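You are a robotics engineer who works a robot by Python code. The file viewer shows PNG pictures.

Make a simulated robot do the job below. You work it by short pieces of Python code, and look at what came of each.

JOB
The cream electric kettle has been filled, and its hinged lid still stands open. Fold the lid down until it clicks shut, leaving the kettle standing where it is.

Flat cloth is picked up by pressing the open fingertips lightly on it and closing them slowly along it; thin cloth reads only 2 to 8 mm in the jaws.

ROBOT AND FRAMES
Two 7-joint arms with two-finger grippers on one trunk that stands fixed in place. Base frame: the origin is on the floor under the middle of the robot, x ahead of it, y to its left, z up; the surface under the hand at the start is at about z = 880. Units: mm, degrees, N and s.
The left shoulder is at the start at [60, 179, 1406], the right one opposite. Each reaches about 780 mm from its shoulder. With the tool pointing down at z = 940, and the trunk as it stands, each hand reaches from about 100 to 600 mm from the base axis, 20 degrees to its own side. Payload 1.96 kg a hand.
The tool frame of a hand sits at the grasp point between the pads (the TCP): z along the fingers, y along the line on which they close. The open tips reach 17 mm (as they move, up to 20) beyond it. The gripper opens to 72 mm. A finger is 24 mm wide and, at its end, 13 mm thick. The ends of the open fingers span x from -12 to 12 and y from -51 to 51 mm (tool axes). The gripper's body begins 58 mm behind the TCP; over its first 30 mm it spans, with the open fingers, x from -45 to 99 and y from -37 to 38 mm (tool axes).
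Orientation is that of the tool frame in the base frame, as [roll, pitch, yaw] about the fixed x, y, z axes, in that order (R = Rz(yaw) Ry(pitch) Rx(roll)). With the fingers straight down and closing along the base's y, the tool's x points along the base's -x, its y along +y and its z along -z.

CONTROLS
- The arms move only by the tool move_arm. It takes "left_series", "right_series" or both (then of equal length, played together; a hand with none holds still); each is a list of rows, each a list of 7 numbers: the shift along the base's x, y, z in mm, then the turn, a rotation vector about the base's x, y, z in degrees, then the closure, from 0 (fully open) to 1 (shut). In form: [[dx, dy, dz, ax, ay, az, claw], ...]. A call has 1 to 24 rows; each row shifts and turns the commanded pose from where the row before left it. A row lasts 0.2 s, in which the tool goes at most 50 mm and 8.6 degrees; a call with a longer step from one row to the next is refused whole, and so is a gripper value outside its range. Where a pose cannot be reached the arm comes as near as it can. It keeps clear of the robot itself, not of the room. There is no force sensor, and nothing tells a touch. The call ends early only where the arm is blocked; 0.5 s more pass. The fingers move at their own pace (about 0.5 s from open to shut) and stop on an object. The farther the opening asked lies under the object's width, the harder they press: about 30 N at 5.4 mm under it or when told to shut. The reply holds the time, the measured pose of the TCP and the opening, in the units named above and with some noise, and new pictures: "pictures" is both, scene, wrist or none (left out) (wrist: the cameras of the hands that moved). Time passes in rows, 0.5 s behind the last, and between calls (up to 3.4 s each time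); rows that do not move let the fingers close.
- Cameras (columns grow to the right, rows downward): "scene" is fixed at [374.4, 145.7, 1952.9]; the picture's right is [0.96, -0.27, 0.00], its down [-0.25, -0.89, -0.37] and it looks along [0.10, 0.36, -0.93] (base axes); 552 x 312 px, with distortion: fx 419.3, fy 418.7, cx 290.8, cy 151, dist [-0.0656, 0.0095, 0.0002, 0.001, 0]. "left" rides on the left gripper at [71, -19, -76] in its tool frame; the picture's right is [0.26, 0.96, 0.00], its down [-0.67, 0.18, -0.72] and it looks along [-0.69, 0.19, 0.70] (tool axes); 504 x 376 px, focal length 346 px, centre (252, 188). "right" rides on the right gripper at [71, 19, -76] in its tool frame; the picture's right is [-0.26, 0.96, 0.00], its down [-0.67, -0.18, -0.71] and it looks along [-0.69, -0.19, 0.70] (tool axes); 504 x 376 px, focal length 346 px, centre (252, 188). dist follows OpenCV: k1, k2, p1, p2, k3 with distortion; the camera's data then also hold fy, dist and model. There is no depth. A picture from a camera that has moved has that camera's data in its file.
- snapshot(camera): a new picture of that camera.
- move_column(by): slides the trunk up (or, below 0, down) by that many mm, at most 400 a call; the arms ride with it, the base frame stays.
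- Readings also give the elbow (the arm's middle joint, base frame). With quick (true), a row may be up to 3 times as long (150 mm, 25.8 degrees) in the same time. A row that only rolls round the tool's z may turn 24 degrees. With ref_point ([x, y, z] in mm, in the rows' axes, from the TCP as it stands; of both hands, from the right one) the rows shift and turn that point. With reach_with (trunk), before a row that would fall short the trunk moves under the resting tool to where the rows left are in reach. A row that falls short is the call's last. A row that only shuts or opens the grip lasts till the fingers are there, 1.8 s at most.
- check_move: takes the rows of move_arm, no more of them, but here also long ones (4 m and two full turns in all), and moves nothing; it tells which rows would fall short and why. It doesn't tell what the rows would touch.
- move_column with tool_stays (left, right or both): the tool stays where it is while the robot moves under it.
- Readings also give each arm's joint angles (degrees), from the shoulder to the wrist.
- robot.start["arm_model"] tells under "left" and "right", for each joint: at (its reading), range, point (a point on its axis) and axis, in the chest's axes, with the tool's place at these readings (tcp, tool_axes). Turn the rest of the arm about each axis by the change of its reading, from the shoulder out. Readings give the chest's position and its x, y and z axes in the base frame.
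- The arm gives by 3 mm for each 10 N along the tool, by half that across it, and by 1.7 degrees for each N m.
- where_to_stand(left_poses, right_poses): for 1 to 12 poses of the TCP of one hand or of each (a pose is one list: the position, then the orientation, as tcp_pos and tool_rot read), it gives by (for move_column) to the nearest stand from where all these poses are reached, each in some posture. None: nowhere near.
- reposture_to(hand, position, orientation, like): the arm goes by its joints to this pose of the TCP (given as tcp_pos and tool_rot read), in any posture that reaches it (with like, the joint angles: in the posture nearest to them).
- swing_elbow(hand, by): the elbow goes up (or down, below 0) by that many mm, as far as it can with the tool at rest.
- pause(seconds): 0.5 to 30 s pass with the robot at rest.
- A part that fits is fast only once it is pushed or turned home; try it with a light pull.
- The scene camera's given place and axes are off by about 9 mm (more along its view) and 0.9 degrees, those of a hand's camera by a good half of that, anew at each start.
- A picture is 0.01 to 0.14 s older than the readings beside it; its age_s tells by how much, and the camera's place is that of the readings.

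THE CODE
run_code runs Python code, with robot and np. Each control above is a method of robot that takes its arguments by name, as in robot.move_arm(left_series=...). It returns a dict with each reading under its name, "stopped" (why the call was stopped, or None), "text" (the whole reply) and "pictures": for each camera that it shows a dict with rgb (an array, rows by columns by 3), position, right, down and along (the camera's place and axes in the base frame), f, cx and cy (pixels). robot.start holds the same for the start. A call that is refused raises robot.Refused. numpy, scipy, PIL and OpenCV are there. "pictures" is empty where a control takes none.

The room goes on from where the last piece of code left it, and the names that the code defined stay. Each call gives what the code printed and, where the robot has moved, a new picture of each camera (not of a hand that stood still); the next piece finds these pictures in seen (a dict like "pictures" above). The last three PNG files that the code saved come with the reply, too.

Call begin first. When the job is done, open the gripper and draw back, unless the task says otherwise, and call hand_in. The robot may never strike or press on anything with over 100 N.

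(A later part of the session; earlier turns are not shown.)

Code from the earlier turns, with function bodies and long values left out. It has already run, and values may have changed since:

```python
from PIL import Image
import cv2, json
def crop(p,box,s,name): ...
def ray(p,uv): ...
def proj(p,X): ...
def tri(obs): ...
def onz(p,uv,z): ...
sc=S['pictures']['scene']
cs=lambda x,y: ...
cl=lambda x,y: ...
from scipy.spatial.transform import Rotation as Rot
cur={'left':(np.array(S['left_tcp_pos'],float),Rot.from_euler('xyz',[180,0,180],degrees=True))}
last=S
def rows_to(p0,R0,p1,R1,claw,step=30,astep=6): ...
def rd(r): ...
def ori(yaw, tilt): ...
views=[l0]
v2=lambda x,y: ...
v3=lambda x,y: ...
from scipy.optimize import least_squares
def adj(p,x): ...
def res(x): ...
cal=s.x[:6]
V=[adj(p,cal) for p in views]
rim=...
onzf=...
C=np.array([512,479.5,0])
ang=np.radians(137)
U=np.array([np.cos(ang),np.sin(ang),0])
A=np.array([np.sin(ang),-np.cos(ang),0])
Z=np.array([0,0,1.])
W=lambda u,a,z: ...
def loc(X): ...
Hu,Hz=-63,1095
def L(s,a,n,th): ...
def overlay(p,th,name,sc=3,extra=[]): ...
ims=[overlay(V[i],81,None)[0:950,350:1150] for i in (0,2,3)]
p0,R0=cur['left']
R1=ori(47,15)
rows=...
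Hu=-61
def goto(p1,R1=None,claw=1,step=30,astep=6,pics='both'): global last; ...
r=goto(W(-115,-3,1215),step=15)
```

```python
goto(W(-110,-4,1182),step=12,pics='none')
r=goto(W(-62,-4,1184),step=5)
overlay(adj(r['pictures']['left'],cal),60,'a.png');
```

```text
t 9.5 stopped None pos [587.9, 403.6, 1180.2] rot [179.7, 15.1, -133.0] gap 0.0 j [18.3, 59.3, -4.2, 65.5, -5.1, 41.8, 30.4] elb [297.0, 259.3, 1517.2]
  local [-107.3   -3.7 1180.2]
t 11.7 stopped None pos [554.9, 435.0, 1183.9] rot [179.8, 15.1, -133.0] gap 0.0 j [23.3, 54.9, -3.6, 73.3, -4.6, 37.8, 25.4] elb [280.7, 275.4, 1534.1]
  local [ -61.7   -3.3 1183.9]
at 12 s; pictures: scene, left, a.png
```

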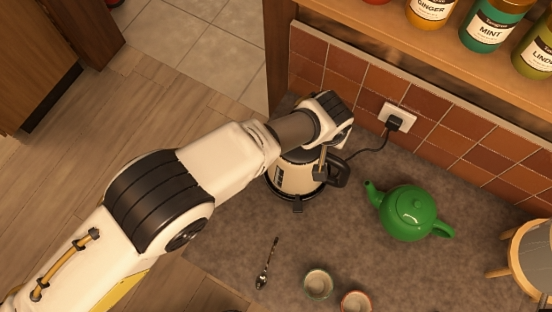

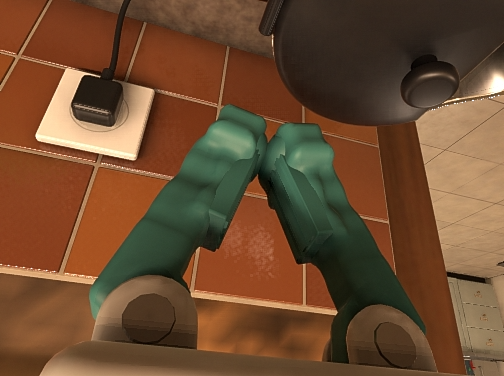

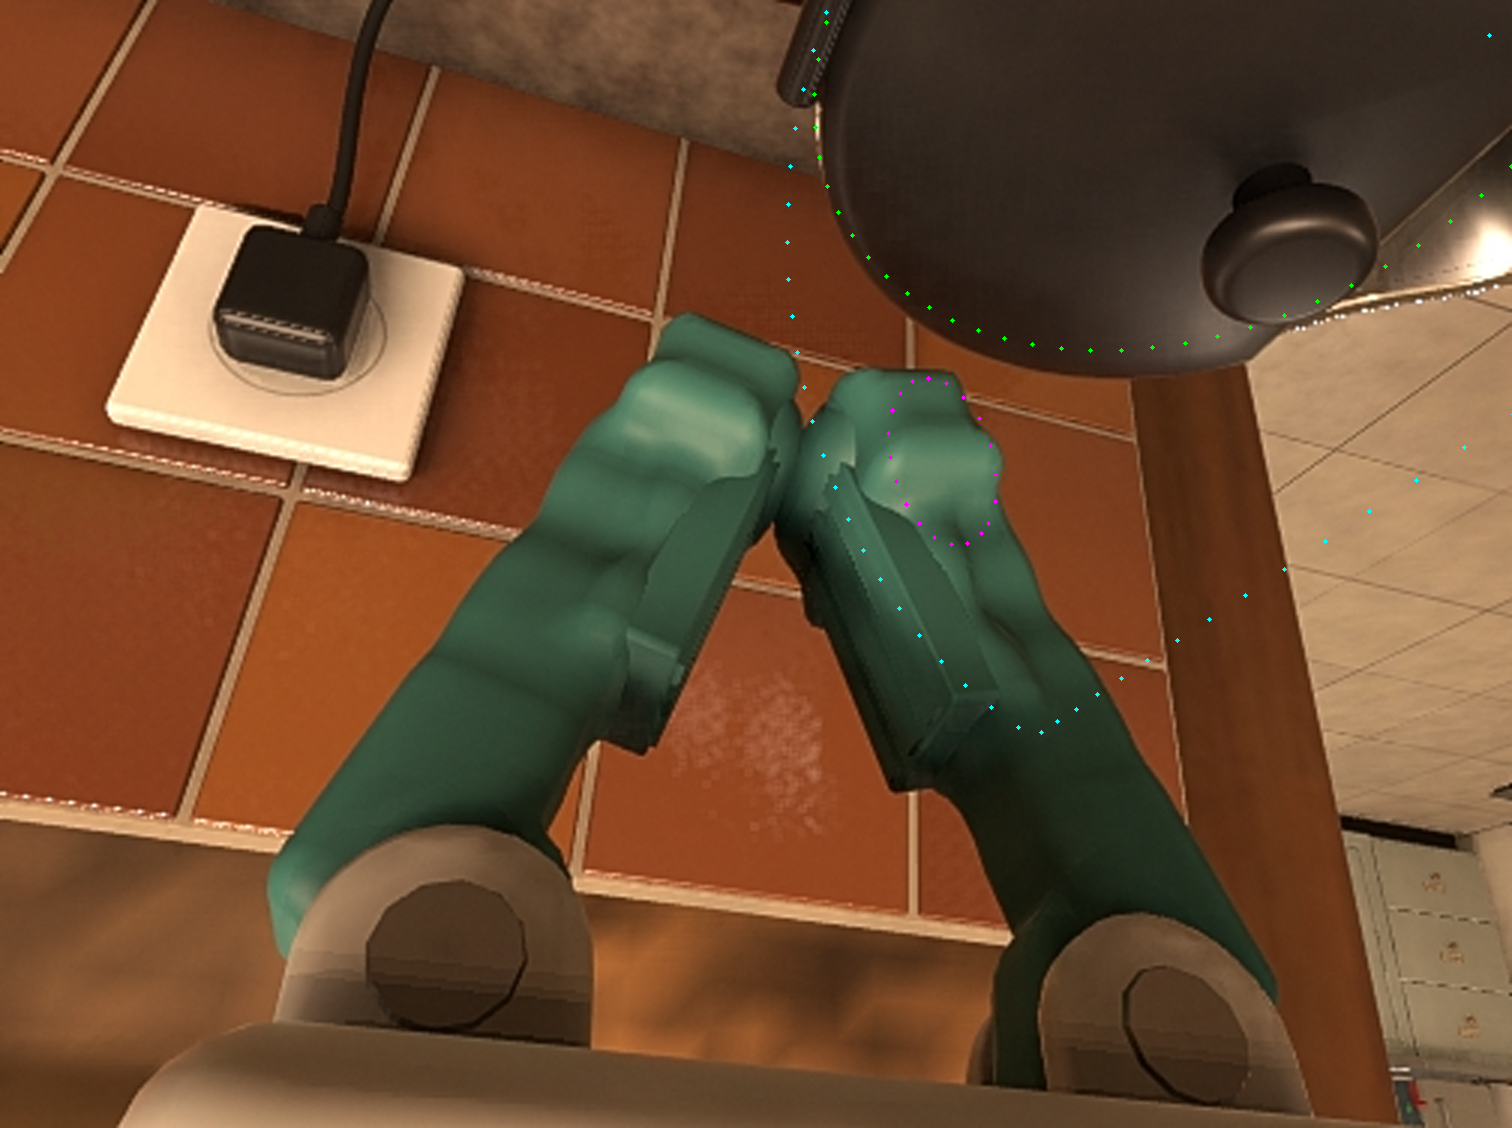

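```python
views.append(last['pictures']['left'])
goto(W(-30,-100,1200),ori(40,25),step=25,pics='none')
Pside=W(15,-125,1125);Rside=ori(32,40)
r=goto(Pside,Rside,claw=0,step=20)
side0=r['pictures']['left'];views.append(side0)
Image.fromarray(side0['rgb']).resize((1512,1128),Image.BICUBIC).save('b.png')
overlay(adj(side0,cal),0,'a.png');
```

```text
t 13.3 stopped None pos [464.4, 387.0, 1198.8] rot [-179.9, 24.8, -139.7] gap 0.0 j [15.9, 33.2, -9.9, 114.0, -10.0, 9.2, 26.7] elb [229.0, 229.3, 1613.8]
  local [ -28.3 -100.1 1198.8]
t 14.8 stopped None pos [414.2, 398.9, 1125.1] rot [179.8, 40.0, -148.0] gap 72.0 j [13.5, 46.4, -17.7, 127.3, -10.7, -32.9, 21.9] elb [268.7, 238.1, 1569.2]
  local [  16.6 -125.6 1125.1]
at 15 s; pictures: scene, left, b.png, a.png
```

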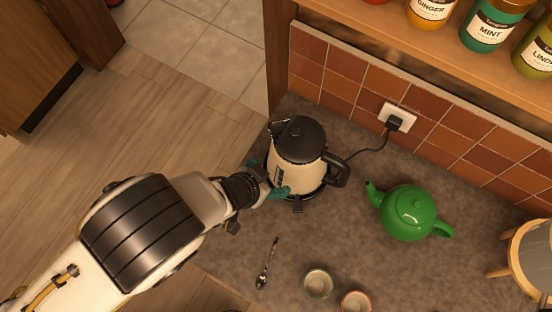

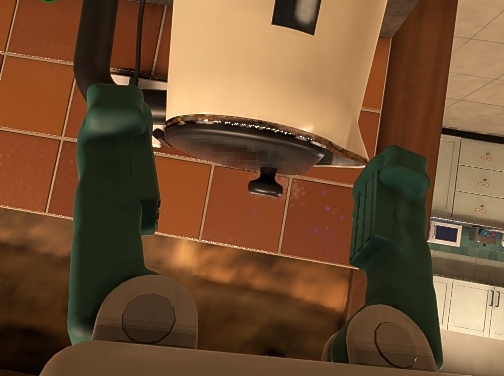

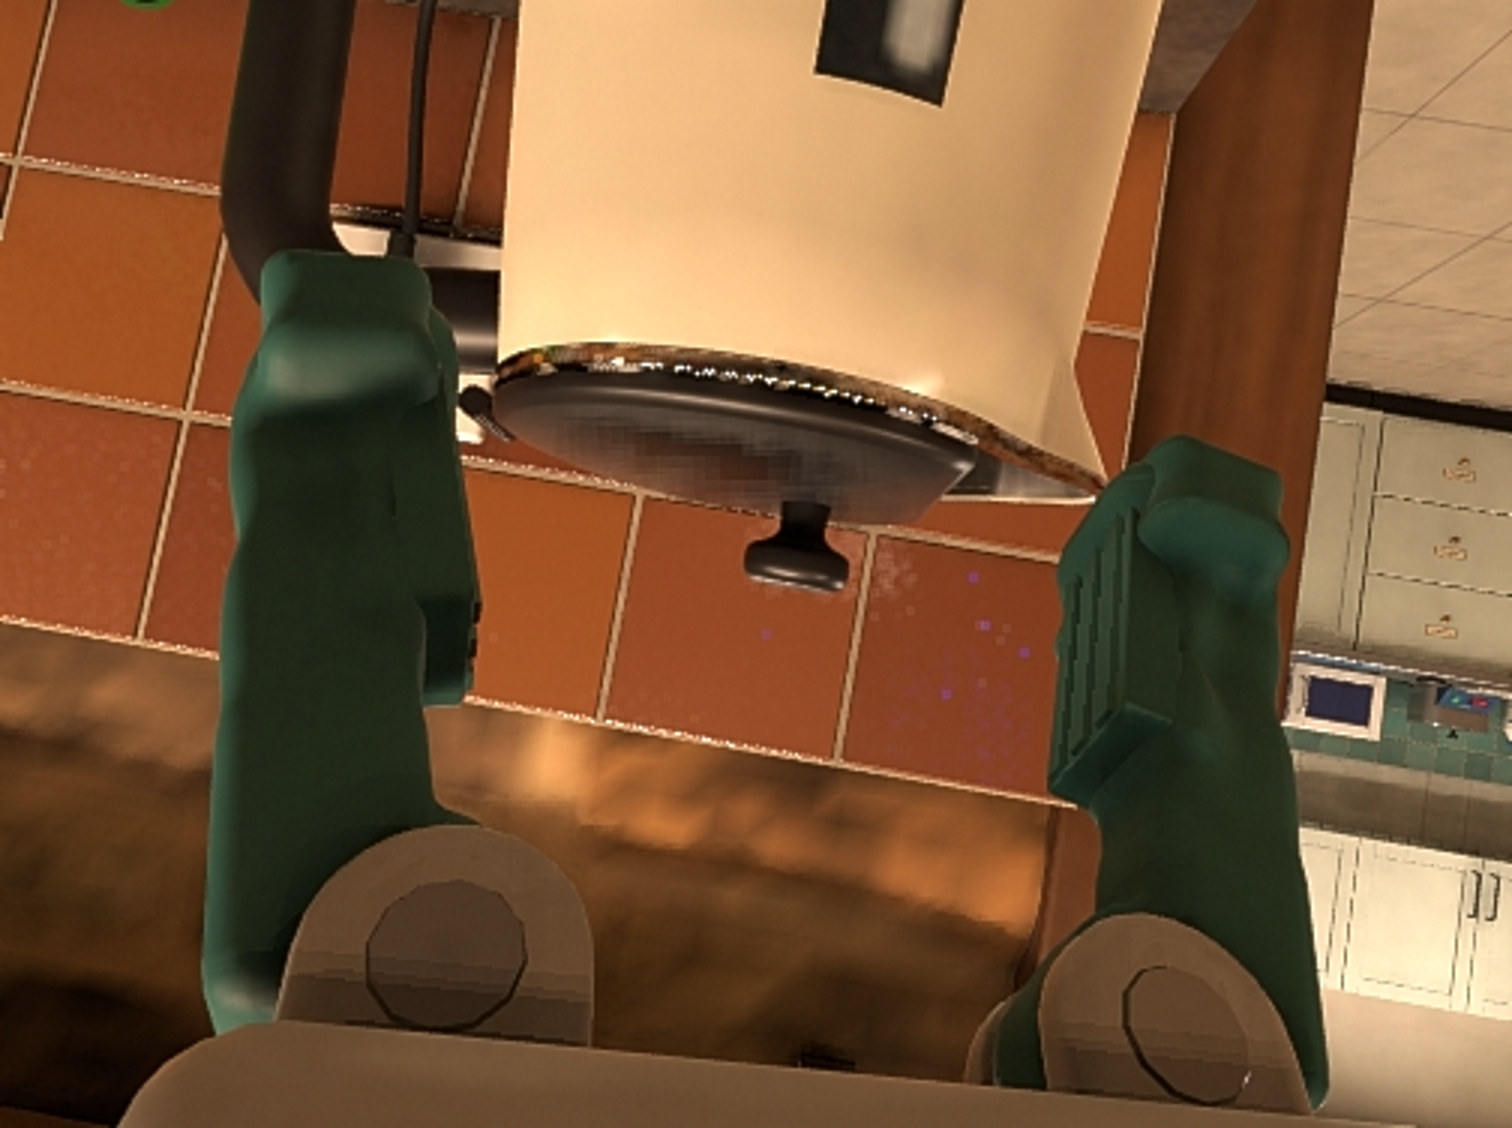

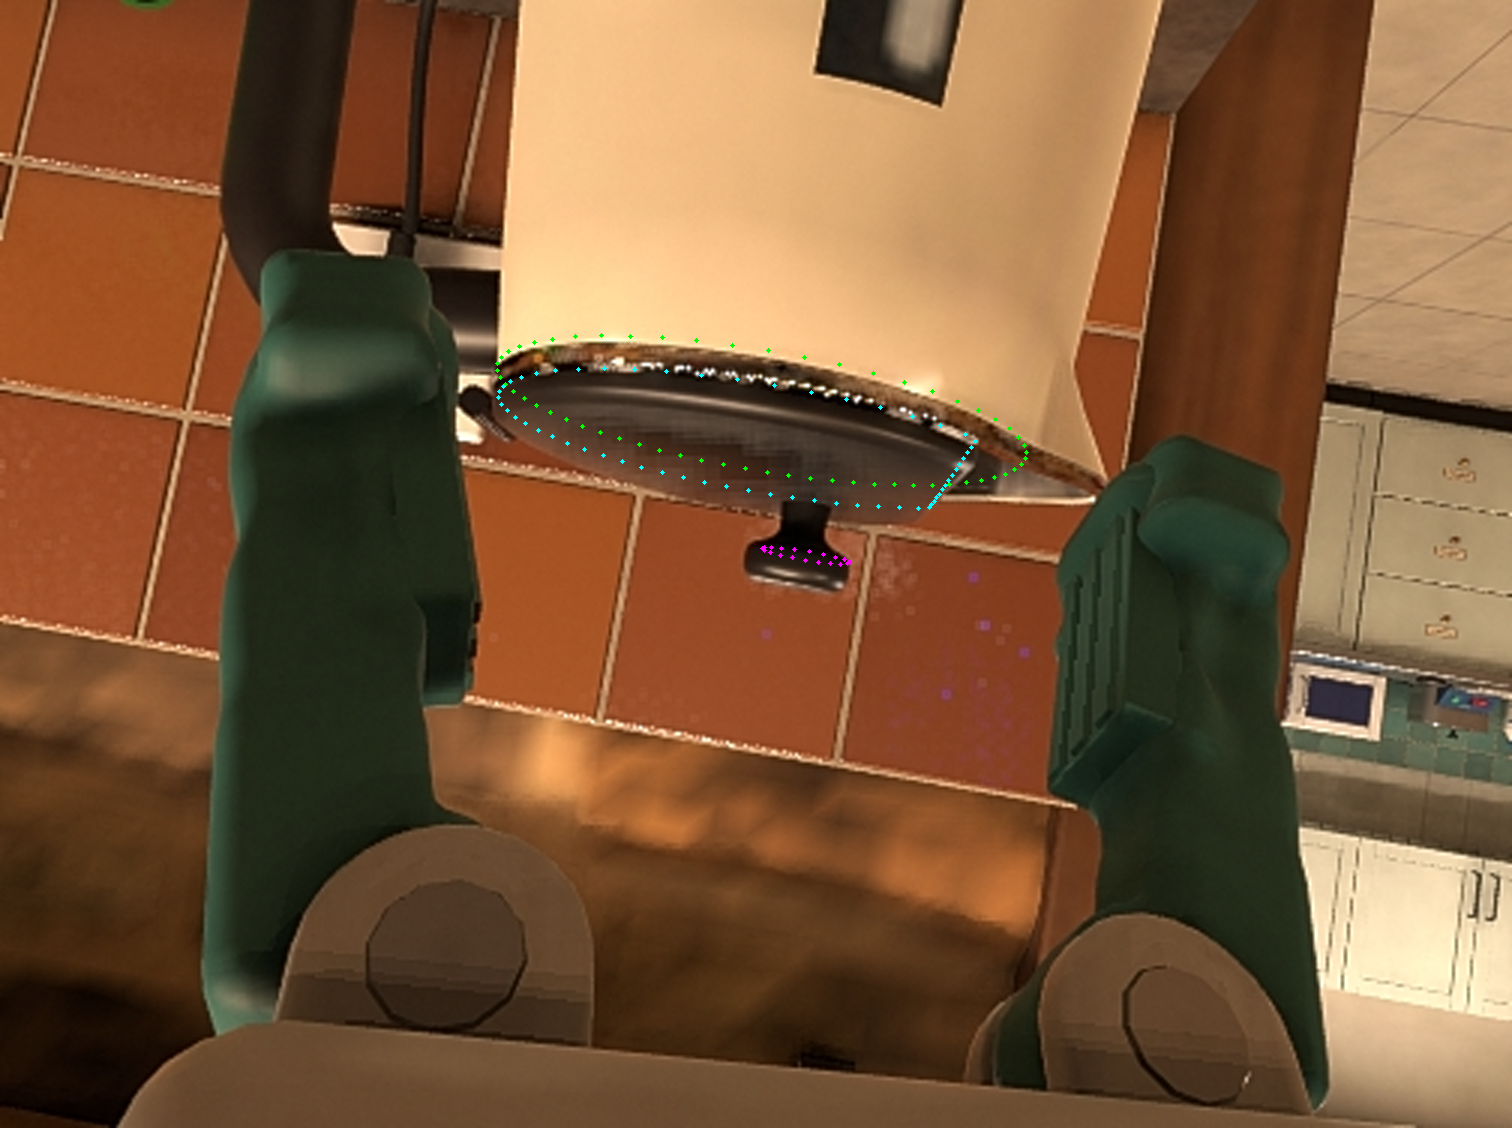

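```python
for nm,f in(('raw',lambda p:p),('cal',lambda p:adj(p,cal))):
    X,e=tri([(f(views[4]),v3(1299,282)),(f(side0),v3(794,583))]);print(nm,loc(X),e)
    X,e=tri([(f(views[4]),v3(1250,360)),(f(side0),v3(914,522))]);print(nm,'far corner',loc(X),e)
goto(W(15,-110,1185),ori(40,25),claw=1,step=20,pics='none')
r=goto(W(12,-2,1165),ori(47,4),claw=1,step=20)
Image.fromarray(r['pictures']['left']['rgb']).resize((1512,1128),Image.BICUBIC).save('a.png')
```

```text
raw [  17.8   -1.4 1121.7] [0.6, 0.6]
raw far corner [  44.1   37.8 1097.5] [0.0, 0.0]
cal [ 1.380e+01 -9.000e-01  1.126e+03] [0.7, 0.7]
cal far corner [  40.5   39.  1101.8] [0.1, 0.1]
t 16.2 stopped None pos [426.6, 411.3, 1185.6] rot [-179.6, 25.0, -139.9] gap 0.0 j [26.1, 32.3, -5.3, 119.5, -18.1, 3.7, 27.9] elb [211.1, 256.8, 1616.6]
  local [  15.9 -108.1 1185.6]
t 18.0 stopped None pos [500.9, 488.2, 1165.5] rot [179.9, 4.1, -132.8] gap 0.0 j [39.4, 59.8, 8.0, 67.1, -10.3, 49.6, 18.0] elb [257.5, 333.7, 1513.2]
  local [  14.1   -1.2 1165.5]
at 18 s; pictures: scene, left, a.png
```

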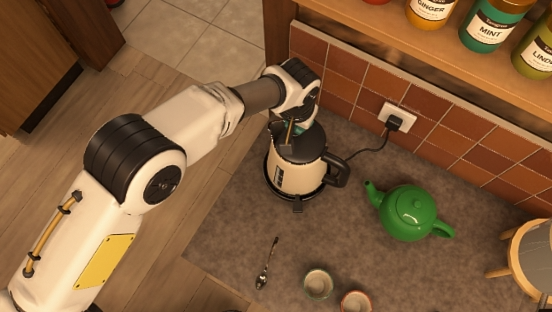

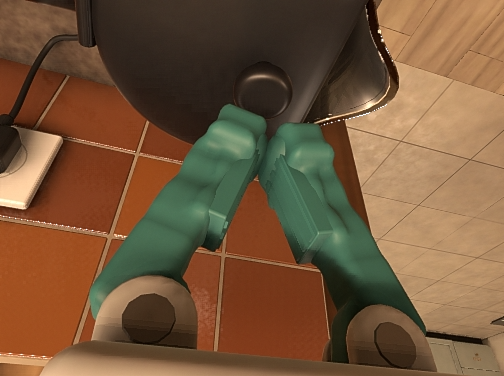

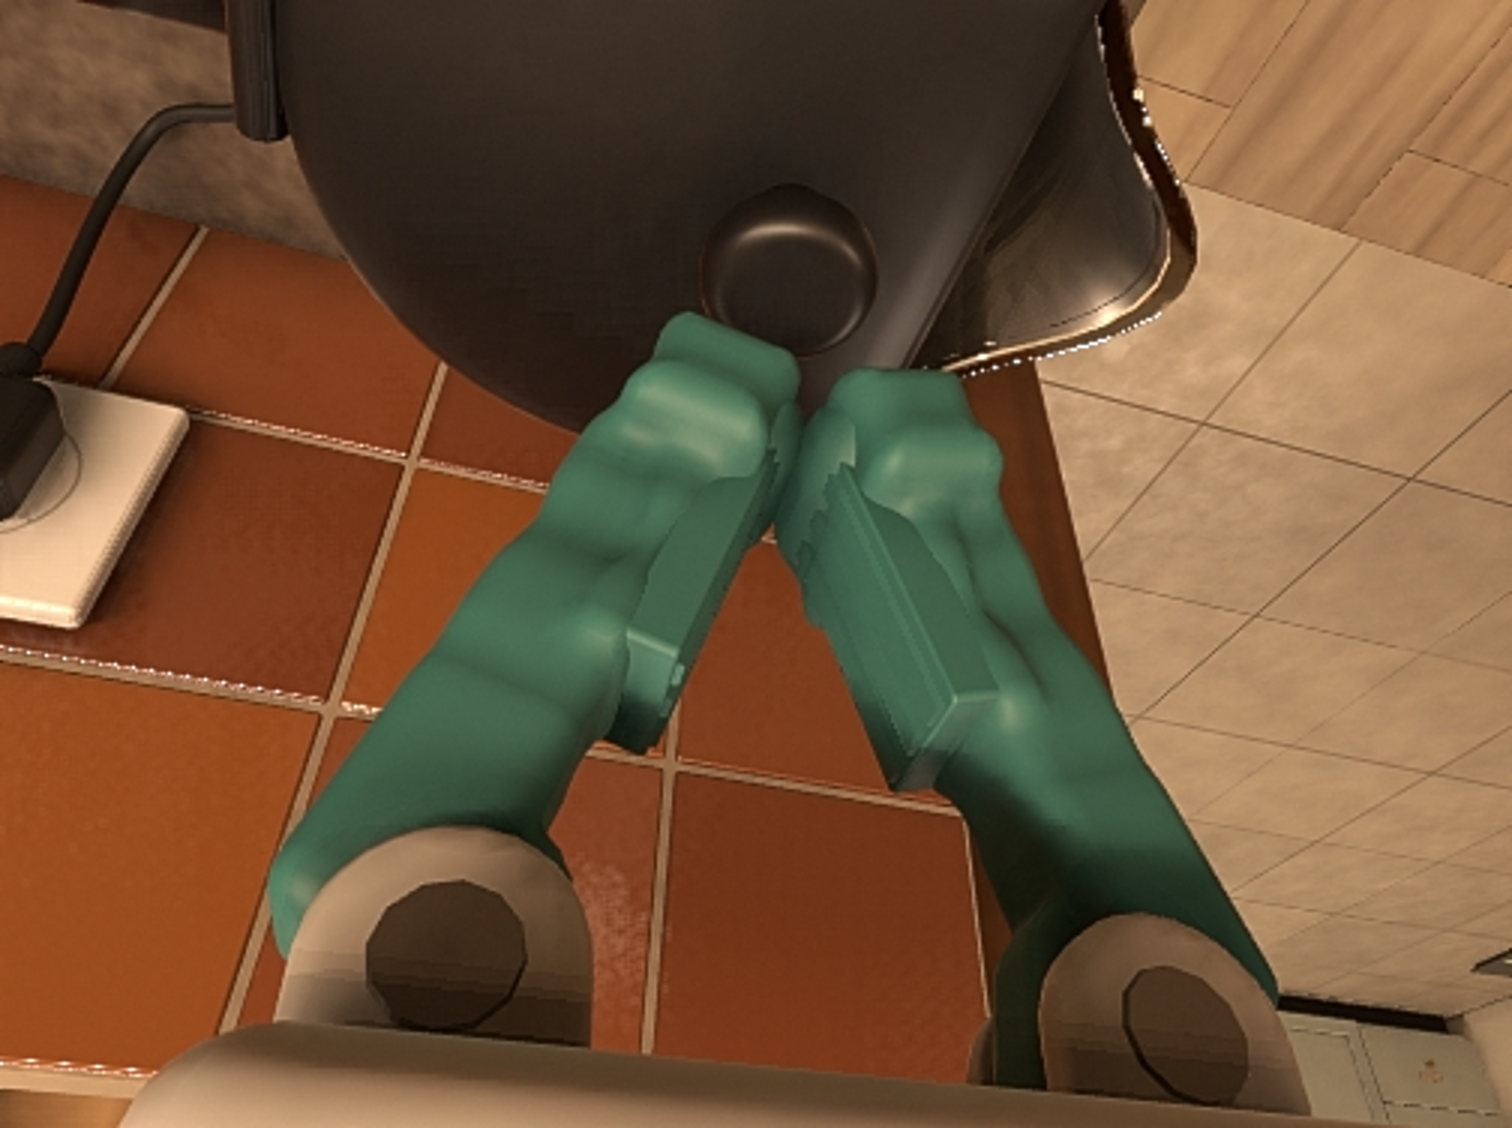

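```python
seq=[]
for z in (1152,1147,1144,1141,1138):
    r=goto(W(13,-2,z),step=4,pics='wrist');seq.append((z,r))
def sheet(seq,name,box=(60,0,440,160),s=2):
    ims=[]
    for z,r in seq:
        im=np.array(Image.fromarray(r['pictures']['left']['rgb']).crop(box).resize(((box[2]-box[0])*s,(box[3]-box[1])*s),Image.BICUBIC))
        cv2.putText(im,str(z),(5,25),0,0.8,(255,255,0),2);ims.append(im)
    if len(ims)%2:ims.append(ims[-1]*0)
    Image.fromarray(np.vstack([np.hstack(ims[i:i+2]) for i in range(0,len(ims),2)])).save(name)
sheet(seq,'a.png')
def shift(a,b,box):
    g=lambda r:cv2.cvtColor(r['pictures']['left']['rgb'],cv2.COLOR_RGB2GRAY).astype(np.float32)
    x0,y0,x1,y1=box;T=g(a)[y0:y1,x0:x1];I=g(b)
    m=cv2.matchTemplate(I[y0-15:y1+15,x0-15:x1+15],T,cv2.TM_CCOEFF_NORMED);j,i=np.unravel_index(m.argmax(),m.shape)
    try:
        _,M=cv2.findTransformECC(T,I,np.array([[1,0,x0+i-15],[0,1,y0+j-15]],np.float32),cv2.MOTION_TRANSLATION)
        return (M[:,2]-[x0,y0]).round(2)
    except Exception: return (i-15,j-15)
for (z0,a),(z1,b) in zip(seq,seq[1:]):
    print(z0,z1,'spout',shift(a,b,(365,70,420,140)),'plug',shift(a,b,(16,120,70,220)))
```

```text
t 19.3 stopped None pos [500.6, 488.3, 1151.6] rot [179.9, 4.2, -132.8] gap 0.0 j [39.3, 61.5, 7.7, 66.6, -10.4, 48.3, 18.0] elb [257.5, 334.6, 1506.9]
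  local [  14.3   -1.3 1151.6]
t 19.9 stopped None pos [501.1, 488.0, 1146.5] rot [179.9, 4.2, -132.8] gap 0.0 j [39.2, 62.1, 7.7, 66.3, -10.4, 48.0, 18.0] elb [261.2, 337.9, 1505.3]
  local [  13.8   -1.2 1146.5]
t 20.7 stopped None pos [501.3, 488.1, 1144.7] rot [179.9, 4.2, -132.8] gap 0.0 j [39.2, 62.5, 7.6, 66.2, -10.4, 47.7, 18.0] elb [259.2, 334.7, 1501.4]
  local [ 1.3700e+01 -1.0000e+00  1.1447e+03]
t 21.4 stopped None pos [501.6, 487.4, 1140.8] rot [179.9, 4.2, -132.8] gap 0.0 j [39.2, 62.8, 7.6, 66.2, -10.4, 47.4, 18.1] elb [262.1, 336.2, 1500.2]
  local [  13.    -1.3 1140.8]
t 21.8 stopped None pos [500.6, 488.1, 1138.5] rot [180.0, 4.3, -132.8] gap 0.0 j [39.2, 63.3, 7.5, 65.7, -10.4, 47.3, 18.0] elb [261.6, 340.1, 1498.2]
  local [  14.2   -1.5 1138.5]
1152 1147 spout [2.2  5.83] plug [-2.01  3.37]
1147 1144 spout [1.44 4.31] plug [-1.36  2.32]
1144 1141 spout [1.31 4.08] plug [-0.67  2.3 ]
1141 1138 spout [1.17 2.01] plug [-1.13  0.98]
at 22 s; pictures: scene, left, a.png
```

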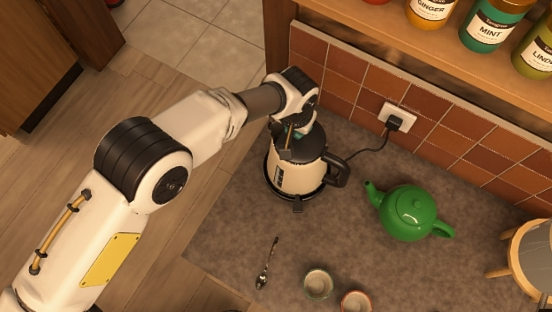

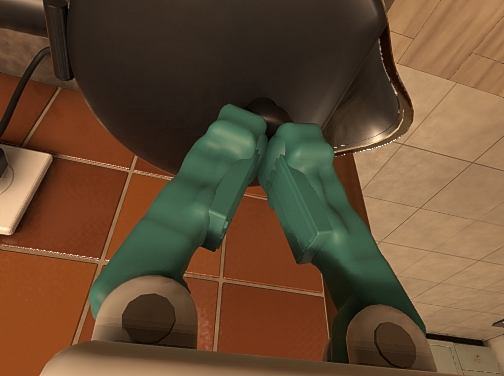

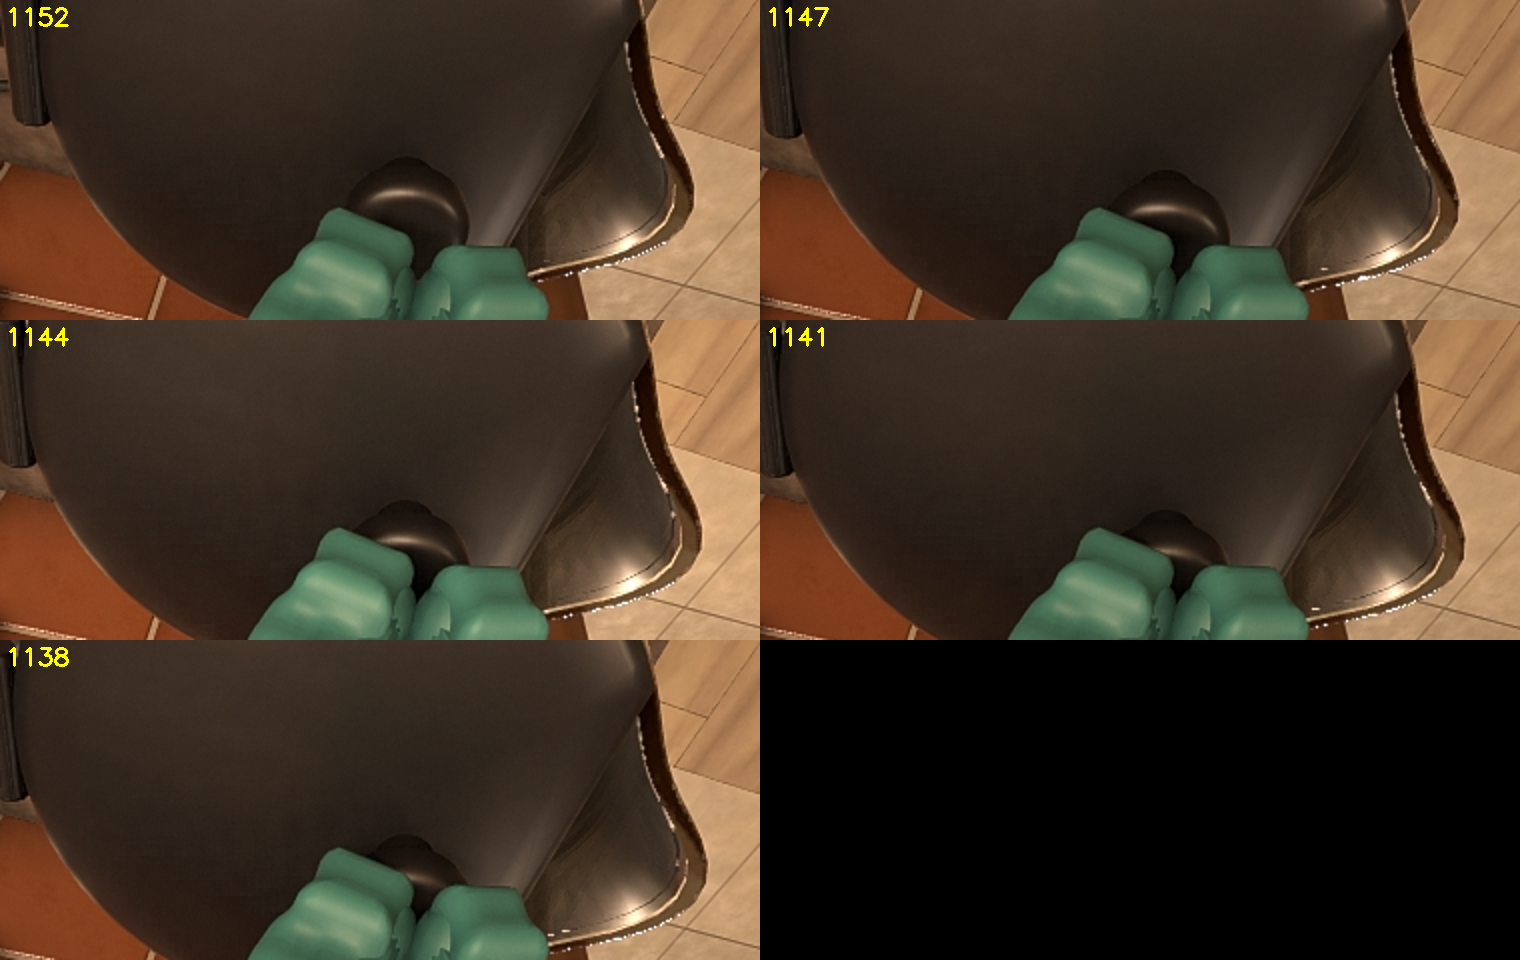

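```python
for z in (1135,1132,1130):
    r=goto(W(13,-2,z),step=4,pics='wrist');seq.append((z,r))
sheet(seq[-4:],'a.png')
for (z0,a),(z1,b) in zip(seq[-4:],seq[-3:]):
    print(z0,z1,'spout',shift(a,b,(375,80,430,150)),'plug',shift(a,b,(16,120,70,220)),'knob',shift(a,b,(250,88,285,106)))
```

```text
t 22.3 stopped None pos [500.4, 488.1, 1138.4] rot [-180.0, 4.4, -132.8] gap 0.0 j [39.2, 63.3, 7.5, 65.8, -10.4, 47.0, 18.0] elb [261.6, 340.1, 1498.2]
  local [  14.3   -1.6 1138.4]
t 22.8 stopped None pos [500.4, 488.1, 1138.3] rot [-180.0, 4.5, -132.8] gap 0.0 j [39.2, 63.5, 7.5, 65.6, -10.4, 47.0, 17.9] elb [261.6, 340.1, 1498.2]
  local [  14.3   -1.6 1138.3]
t 23.3 stopped None pos [500.4, 488.0, 1138.2] rot [179.9, 4.5, -132.8] gap 0.0 j [39.1, 63.8, 7.5, 65.1, -10.4, 47.2, 18.0] elb [262.5, 336.1, 1496.1]
  local [  14.3   -1.7 1138.2]
1138 1135 spout [ 0.38 -0.02] plug [ 0.46 -1.05] knob [0.34 0.21]
1135 1132 spout [0.18 0.11] plug [ 0.11 -0.22] knob [0.08 0.02]
1132 1130 spout [-0.03 -0.01] plug [-0.21  0.11] knob [-0.05  0.14]
at 23 s; pictures: scene, a.png
```

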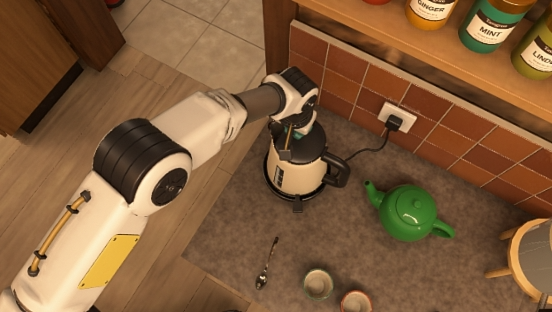

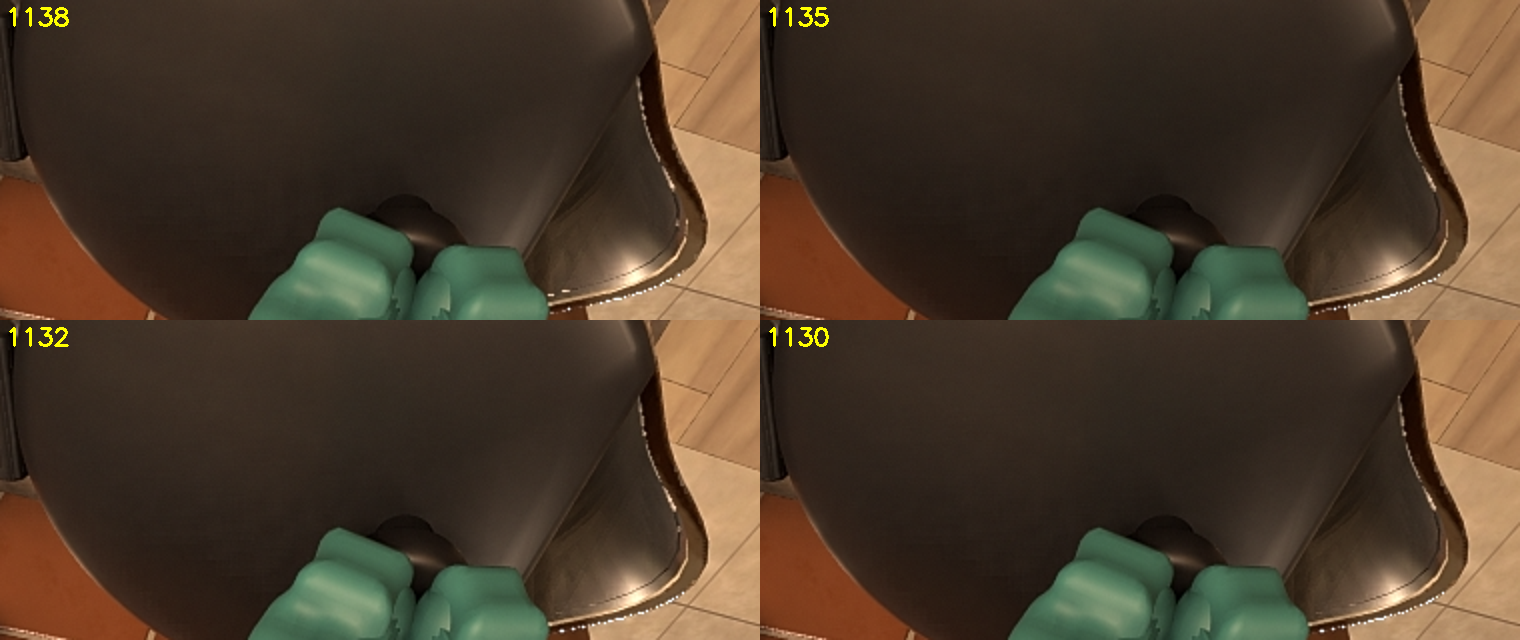

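```python
r=goto(W(13,-2,1147),step=5,pics='wrist');after=r
r=goto(W(13,-2,1175),step=15,pics='none')
goto(W(15,-110,1185),ori(40,25),claw=1,step=20,pics='none')
r=goto(Pside,Rside,claw=0,step=20)
r=goto(Pside,Rside,claw=0)
side1=r['pictures']['left']
def cr(p,box,s):return np.array(Image.fromarray(p['rgb']).crop(box).resize(((box[2]-box[0])*s,(box[3]-box[1])*s),Image.LANCZOS).rotate(180))
g=lambda a:(255*(a/255.)**0.65).astype(np.uint8)
Image.fromarray(g(np.vstack([cr(p,(140,95,380,210),6) for p in (side0,side1)]))).save('a.png')
sheet([seq[1],('after',after)],'b.png')
```

```text
t 24.5 stopped None pos [500.2, 486.6, 1148.3] rot [179.9, 4.2, -132.9] gap 0.0 j [39.1, 62.0, 7.5, 66.4, -10.2, 47.9, 18.0] elb [257.8, 335.9, 1503.3]
  local [  13.5   -2.9 1148.3]
t 25.3 stopped None pos [501.2, 487.8, 1175.6] rot [179.9, 4.3, -132.9] gap 0.0 j [39.4, 58.5, 7.7, 67.3, -9.7, 50.5, 17.5] elb [254.5, 328.5, 1517.6]
  local [  13.6   -1.3 1175.6]
t 27.0 stopped None pos [424.8, 409.5, 1185.5] rot [179.9, 25.1, -139.7] gap 0.0 j [24.5, 32.1, -6.7, 119.9, -17.7, 3.6, 28.3] elb [217.7, 254.8, 1616.8]
  local [  16.  -110.7 1185.5]
t 28.1 stopped None pos [414.3, 399.4, 1125.6] rot [179.9, 39.9, -147.9] gap 72.2 j [10.2, 47.0, -20.8, 127.3, -12.4, -32.9, 25.8] elb [274.4, 227.6, 1566.4]
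  local [  16.8 -125.2 1125.6]
t 28.4 stopped None pos [413.2, 398.5, 1126.2] rot [179.8, 40.1, -147.9] gap 72.2 j [10.2, 46.9, -20.8, 127.3, -12.3, -32.8, 25.7] elb [274.4, 232.4, 1564.9]
  local [  17.  -126.6 1126.2]
at 28 s; pictures: scene, left, a.png, b.png
```

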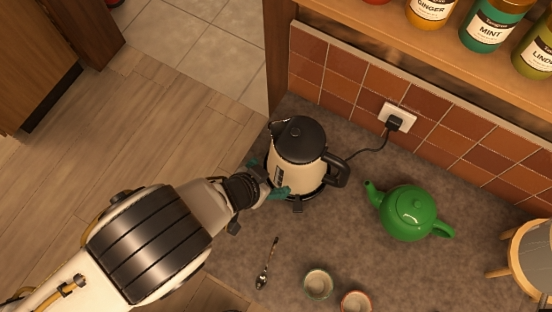

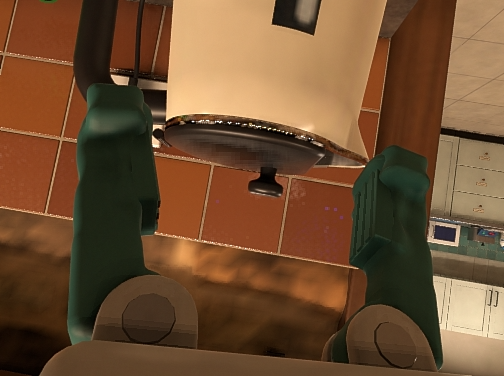

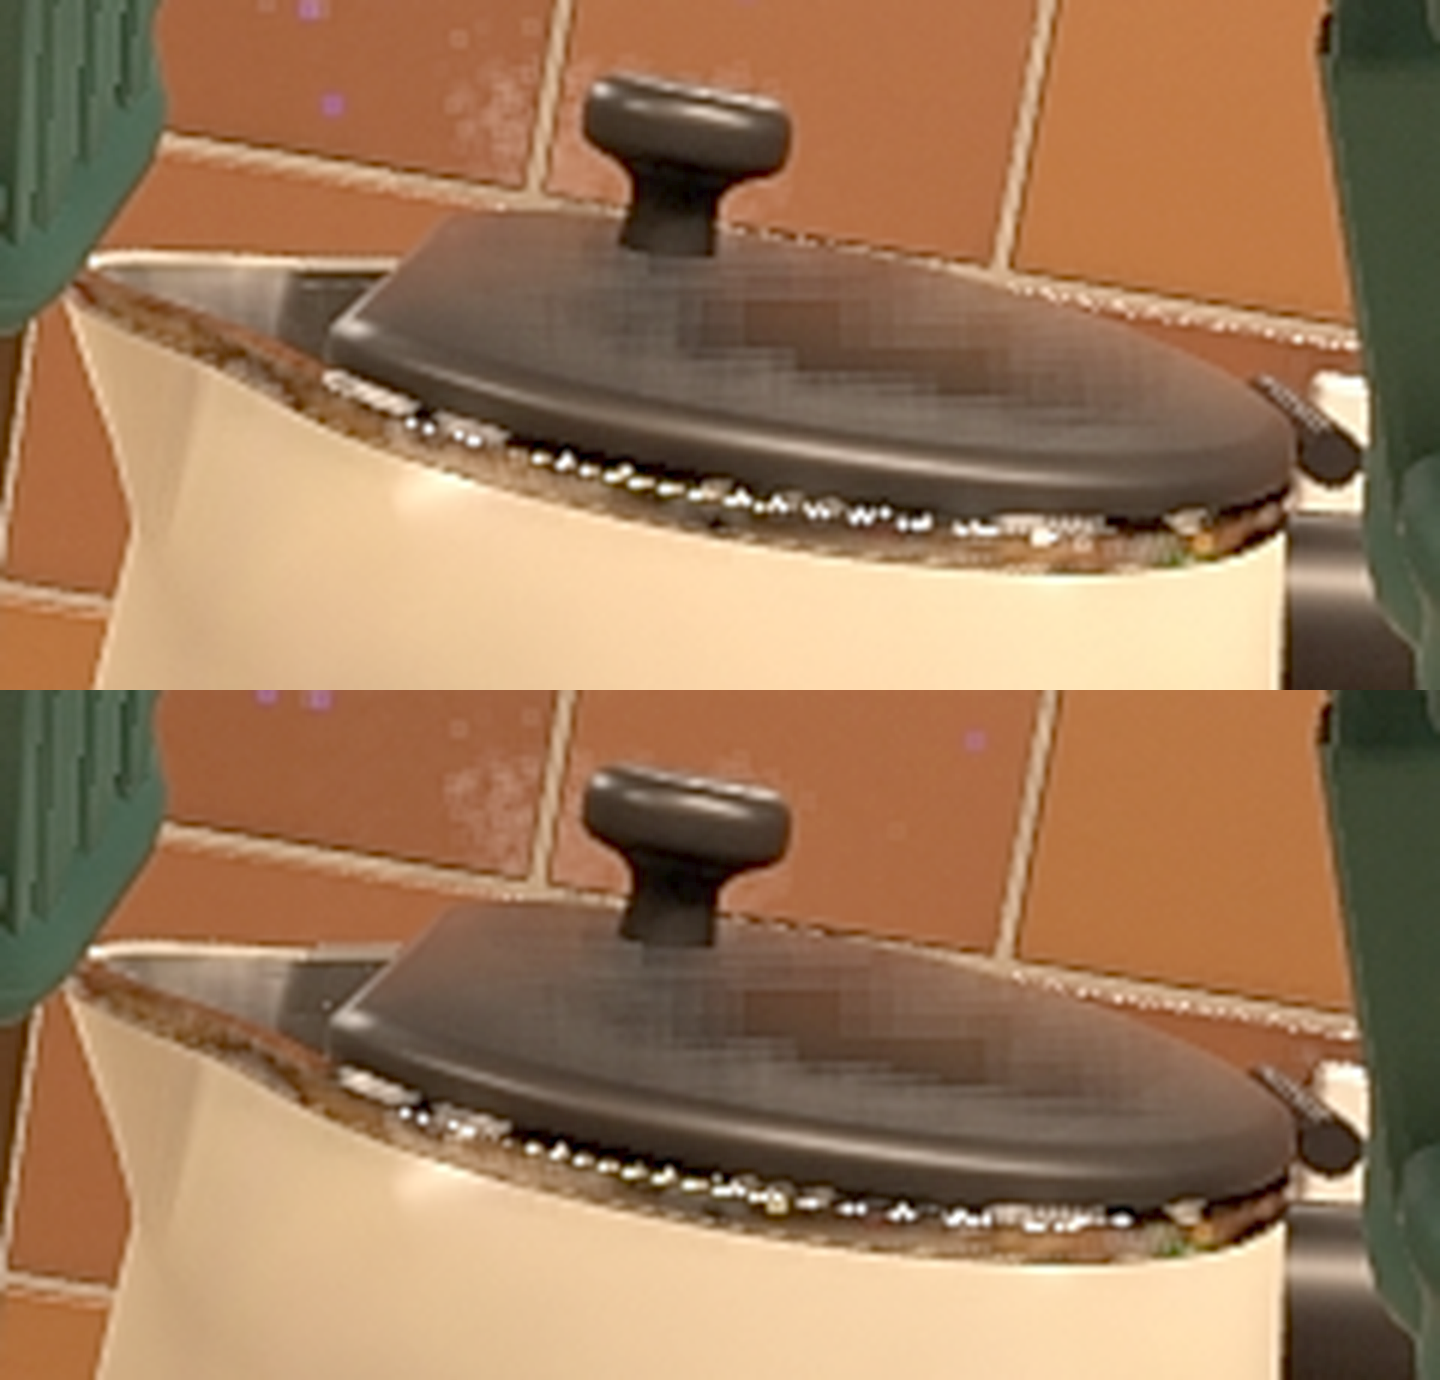

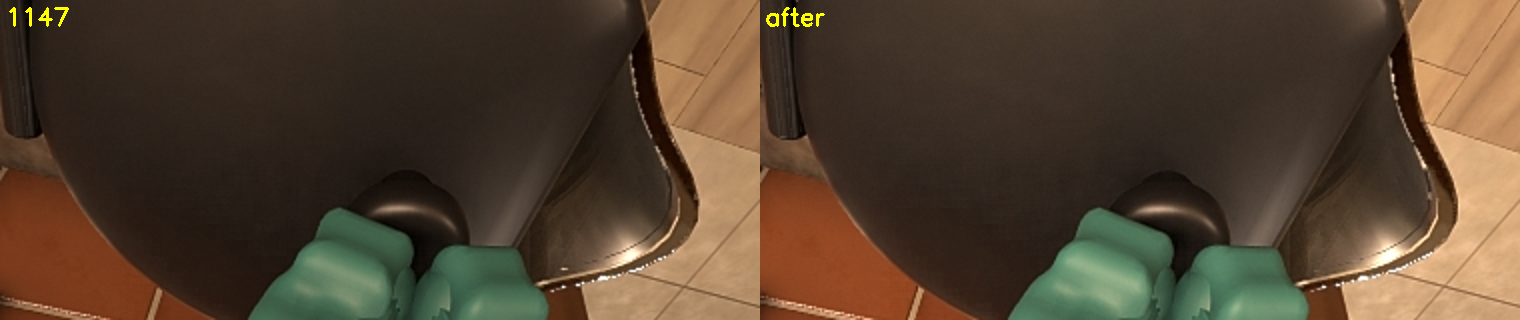

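```python
r=goto(W(15,-125,1080),Rside,claw=0,step=12)
p=r['pictures']['left'];print(loc(p['position']))
q=adj(p,cal)
# rectify on the kettle's mid plane, 10 px per mm
us=np.arange(85,-75,-0.1);zs=np.arange(1135,1070,-0.1)
UU,ZZ=np.meshgrid(us,zs);P=C+UU.reshape(-1,1)*U+ZZ.reshape(-1,1)*Z
uv=proj(q,P).astype(np.float32).reshape(len(zs),len(us),2)
Image.fromarray(g(cv2.remap(p['rgb'],uv[...,0],uv[...,1],cv2.INTER_CUBIC))).save('a.png')
```

```text
t 29.7 stopped None pos [415.4, 399.9, 1081.3] rot [179.8, 39.9, -147.8] gap 72.2 j [11.0, 57.0, -19.2, 122.0, -9.2, -37.3, 25.5] elb [297.5, 237.3, 1522.4]
  local [  16.4 -124.1 1081.3]
[  23.6 -227.4 1094.2]
at 30 s; pictures: scene, left, a.png
```

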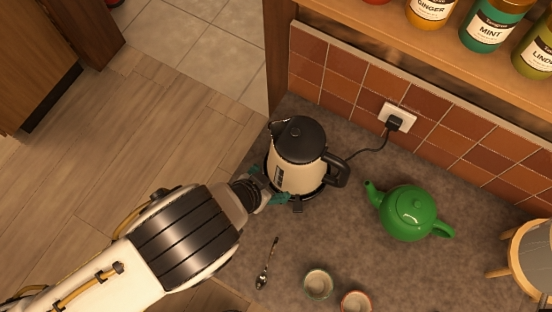

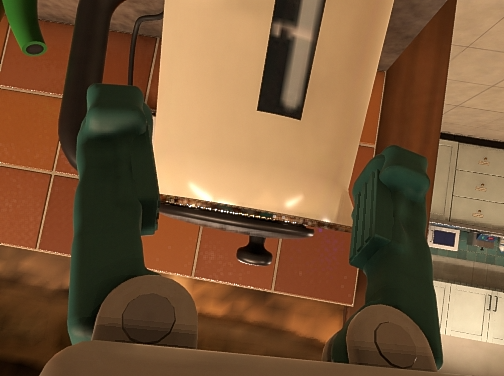

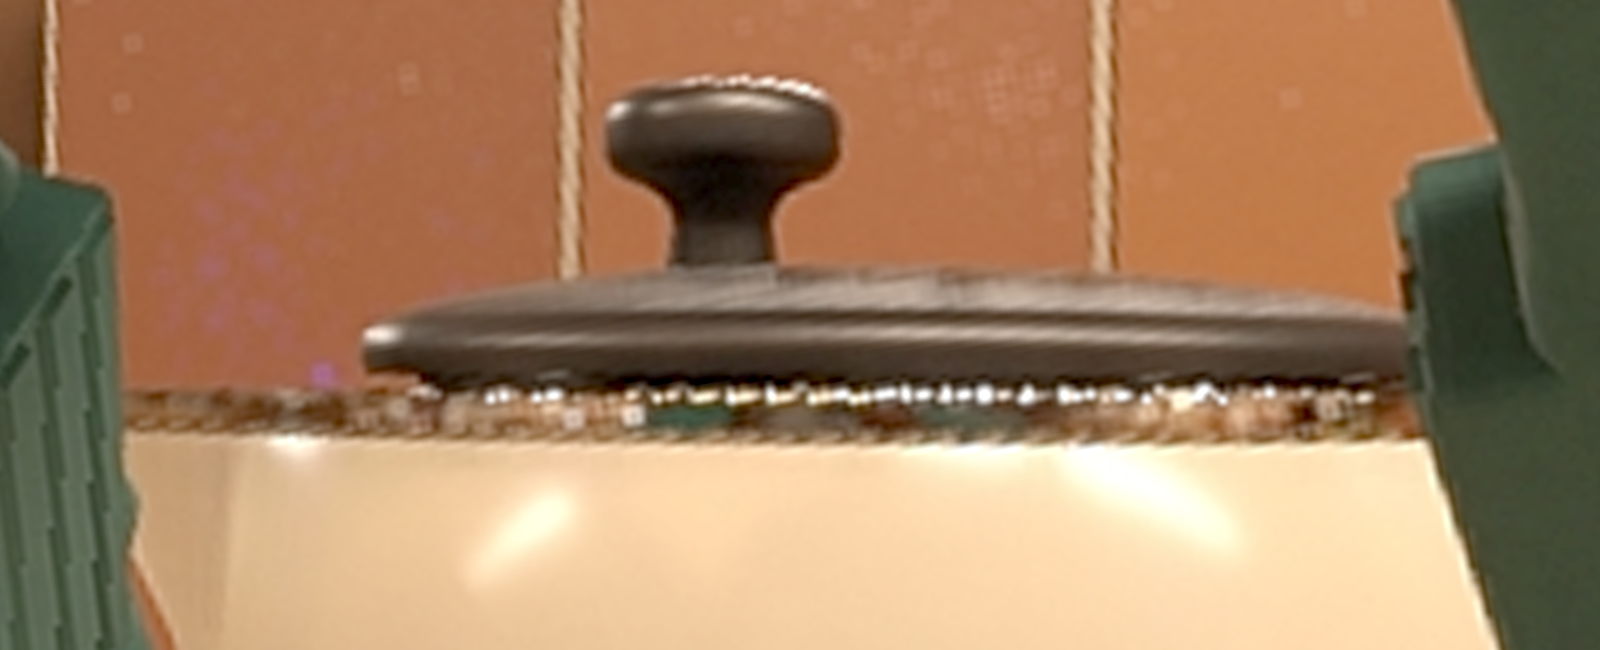

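```python
goto(W(15,-160,1200),ori(32,30),claw=0,step=25,pics='none')
r=goto(np.array([320,350,1300]),ori(15,12),claw=0,step=25)
e=robot.snapshot(camera='scene')['pictures']['scene']
b=(230,90,470,312)
Image.fromarray(np.hstack([np.array(Image.fromarray(p['rgb']).crop(b).resize((960,888),Image.BICUBIC)) for p in (sc,e)])).save('a.png')
```

```text
t 31.4 stopped None pos [389.7, 374.1, 1201.4] rot [180.0, 30.1, -147.8] gap 72.2 j [15.9, 23.4, -14.6, 135.0, -23.8, -8.6, 29.0] elb [189.8, 225.1, 1638.6]
  local [  17.6 -160.5 1201.4]
t 33.0 stopped None pos [320.6, 349.8, 1301.6] rot [179.8, 12.3, -164.9] gap 72.2 j [100.4, -6.2, 62.9, 136.4, 16.9, 35.9, -34.8] elb [96.5, 172.2, 1673.6]
  local [  51.5 -225.4 1301.6]
at 33 s; pictures: scene, left, a.png
```

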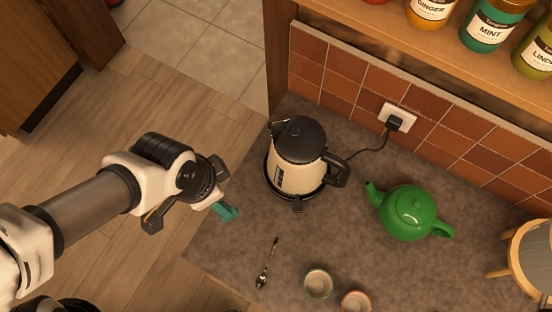

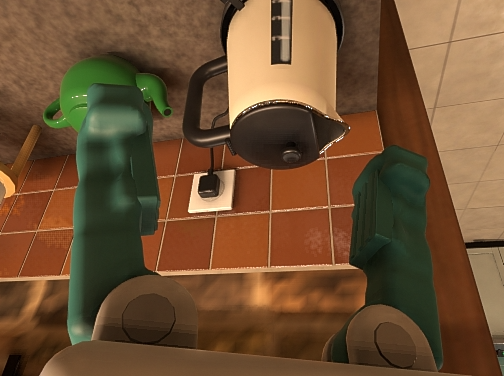

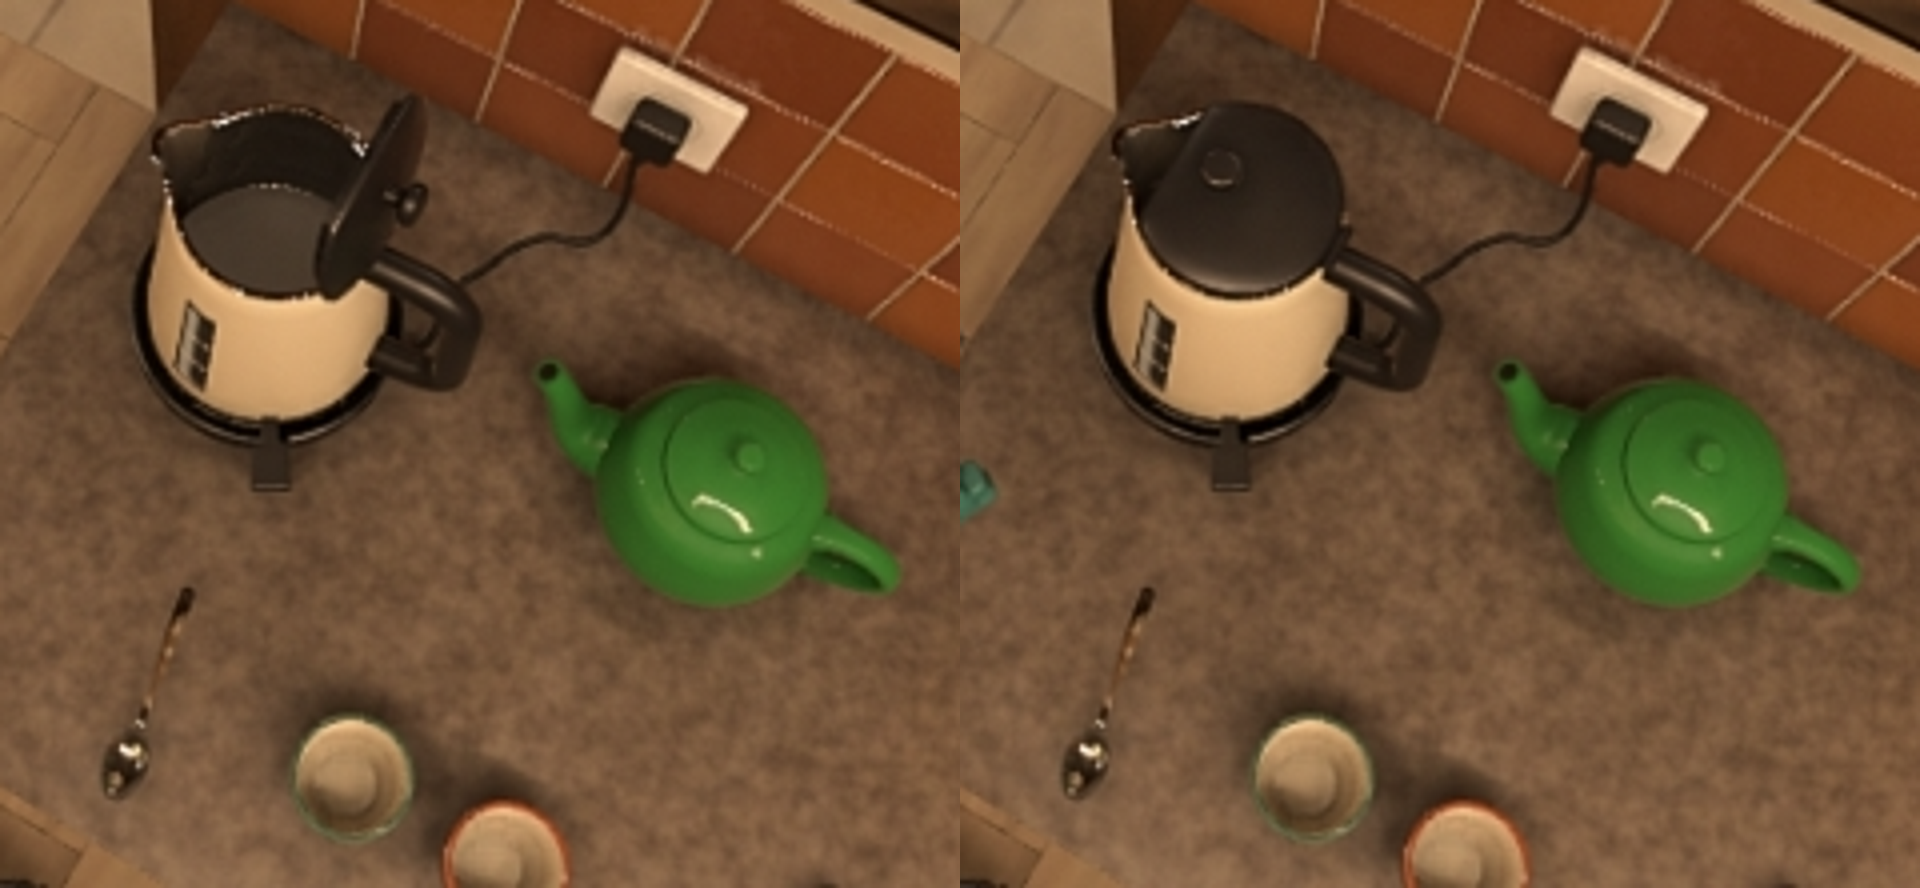

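Request:
hand_in()

```text
Handed in.
```

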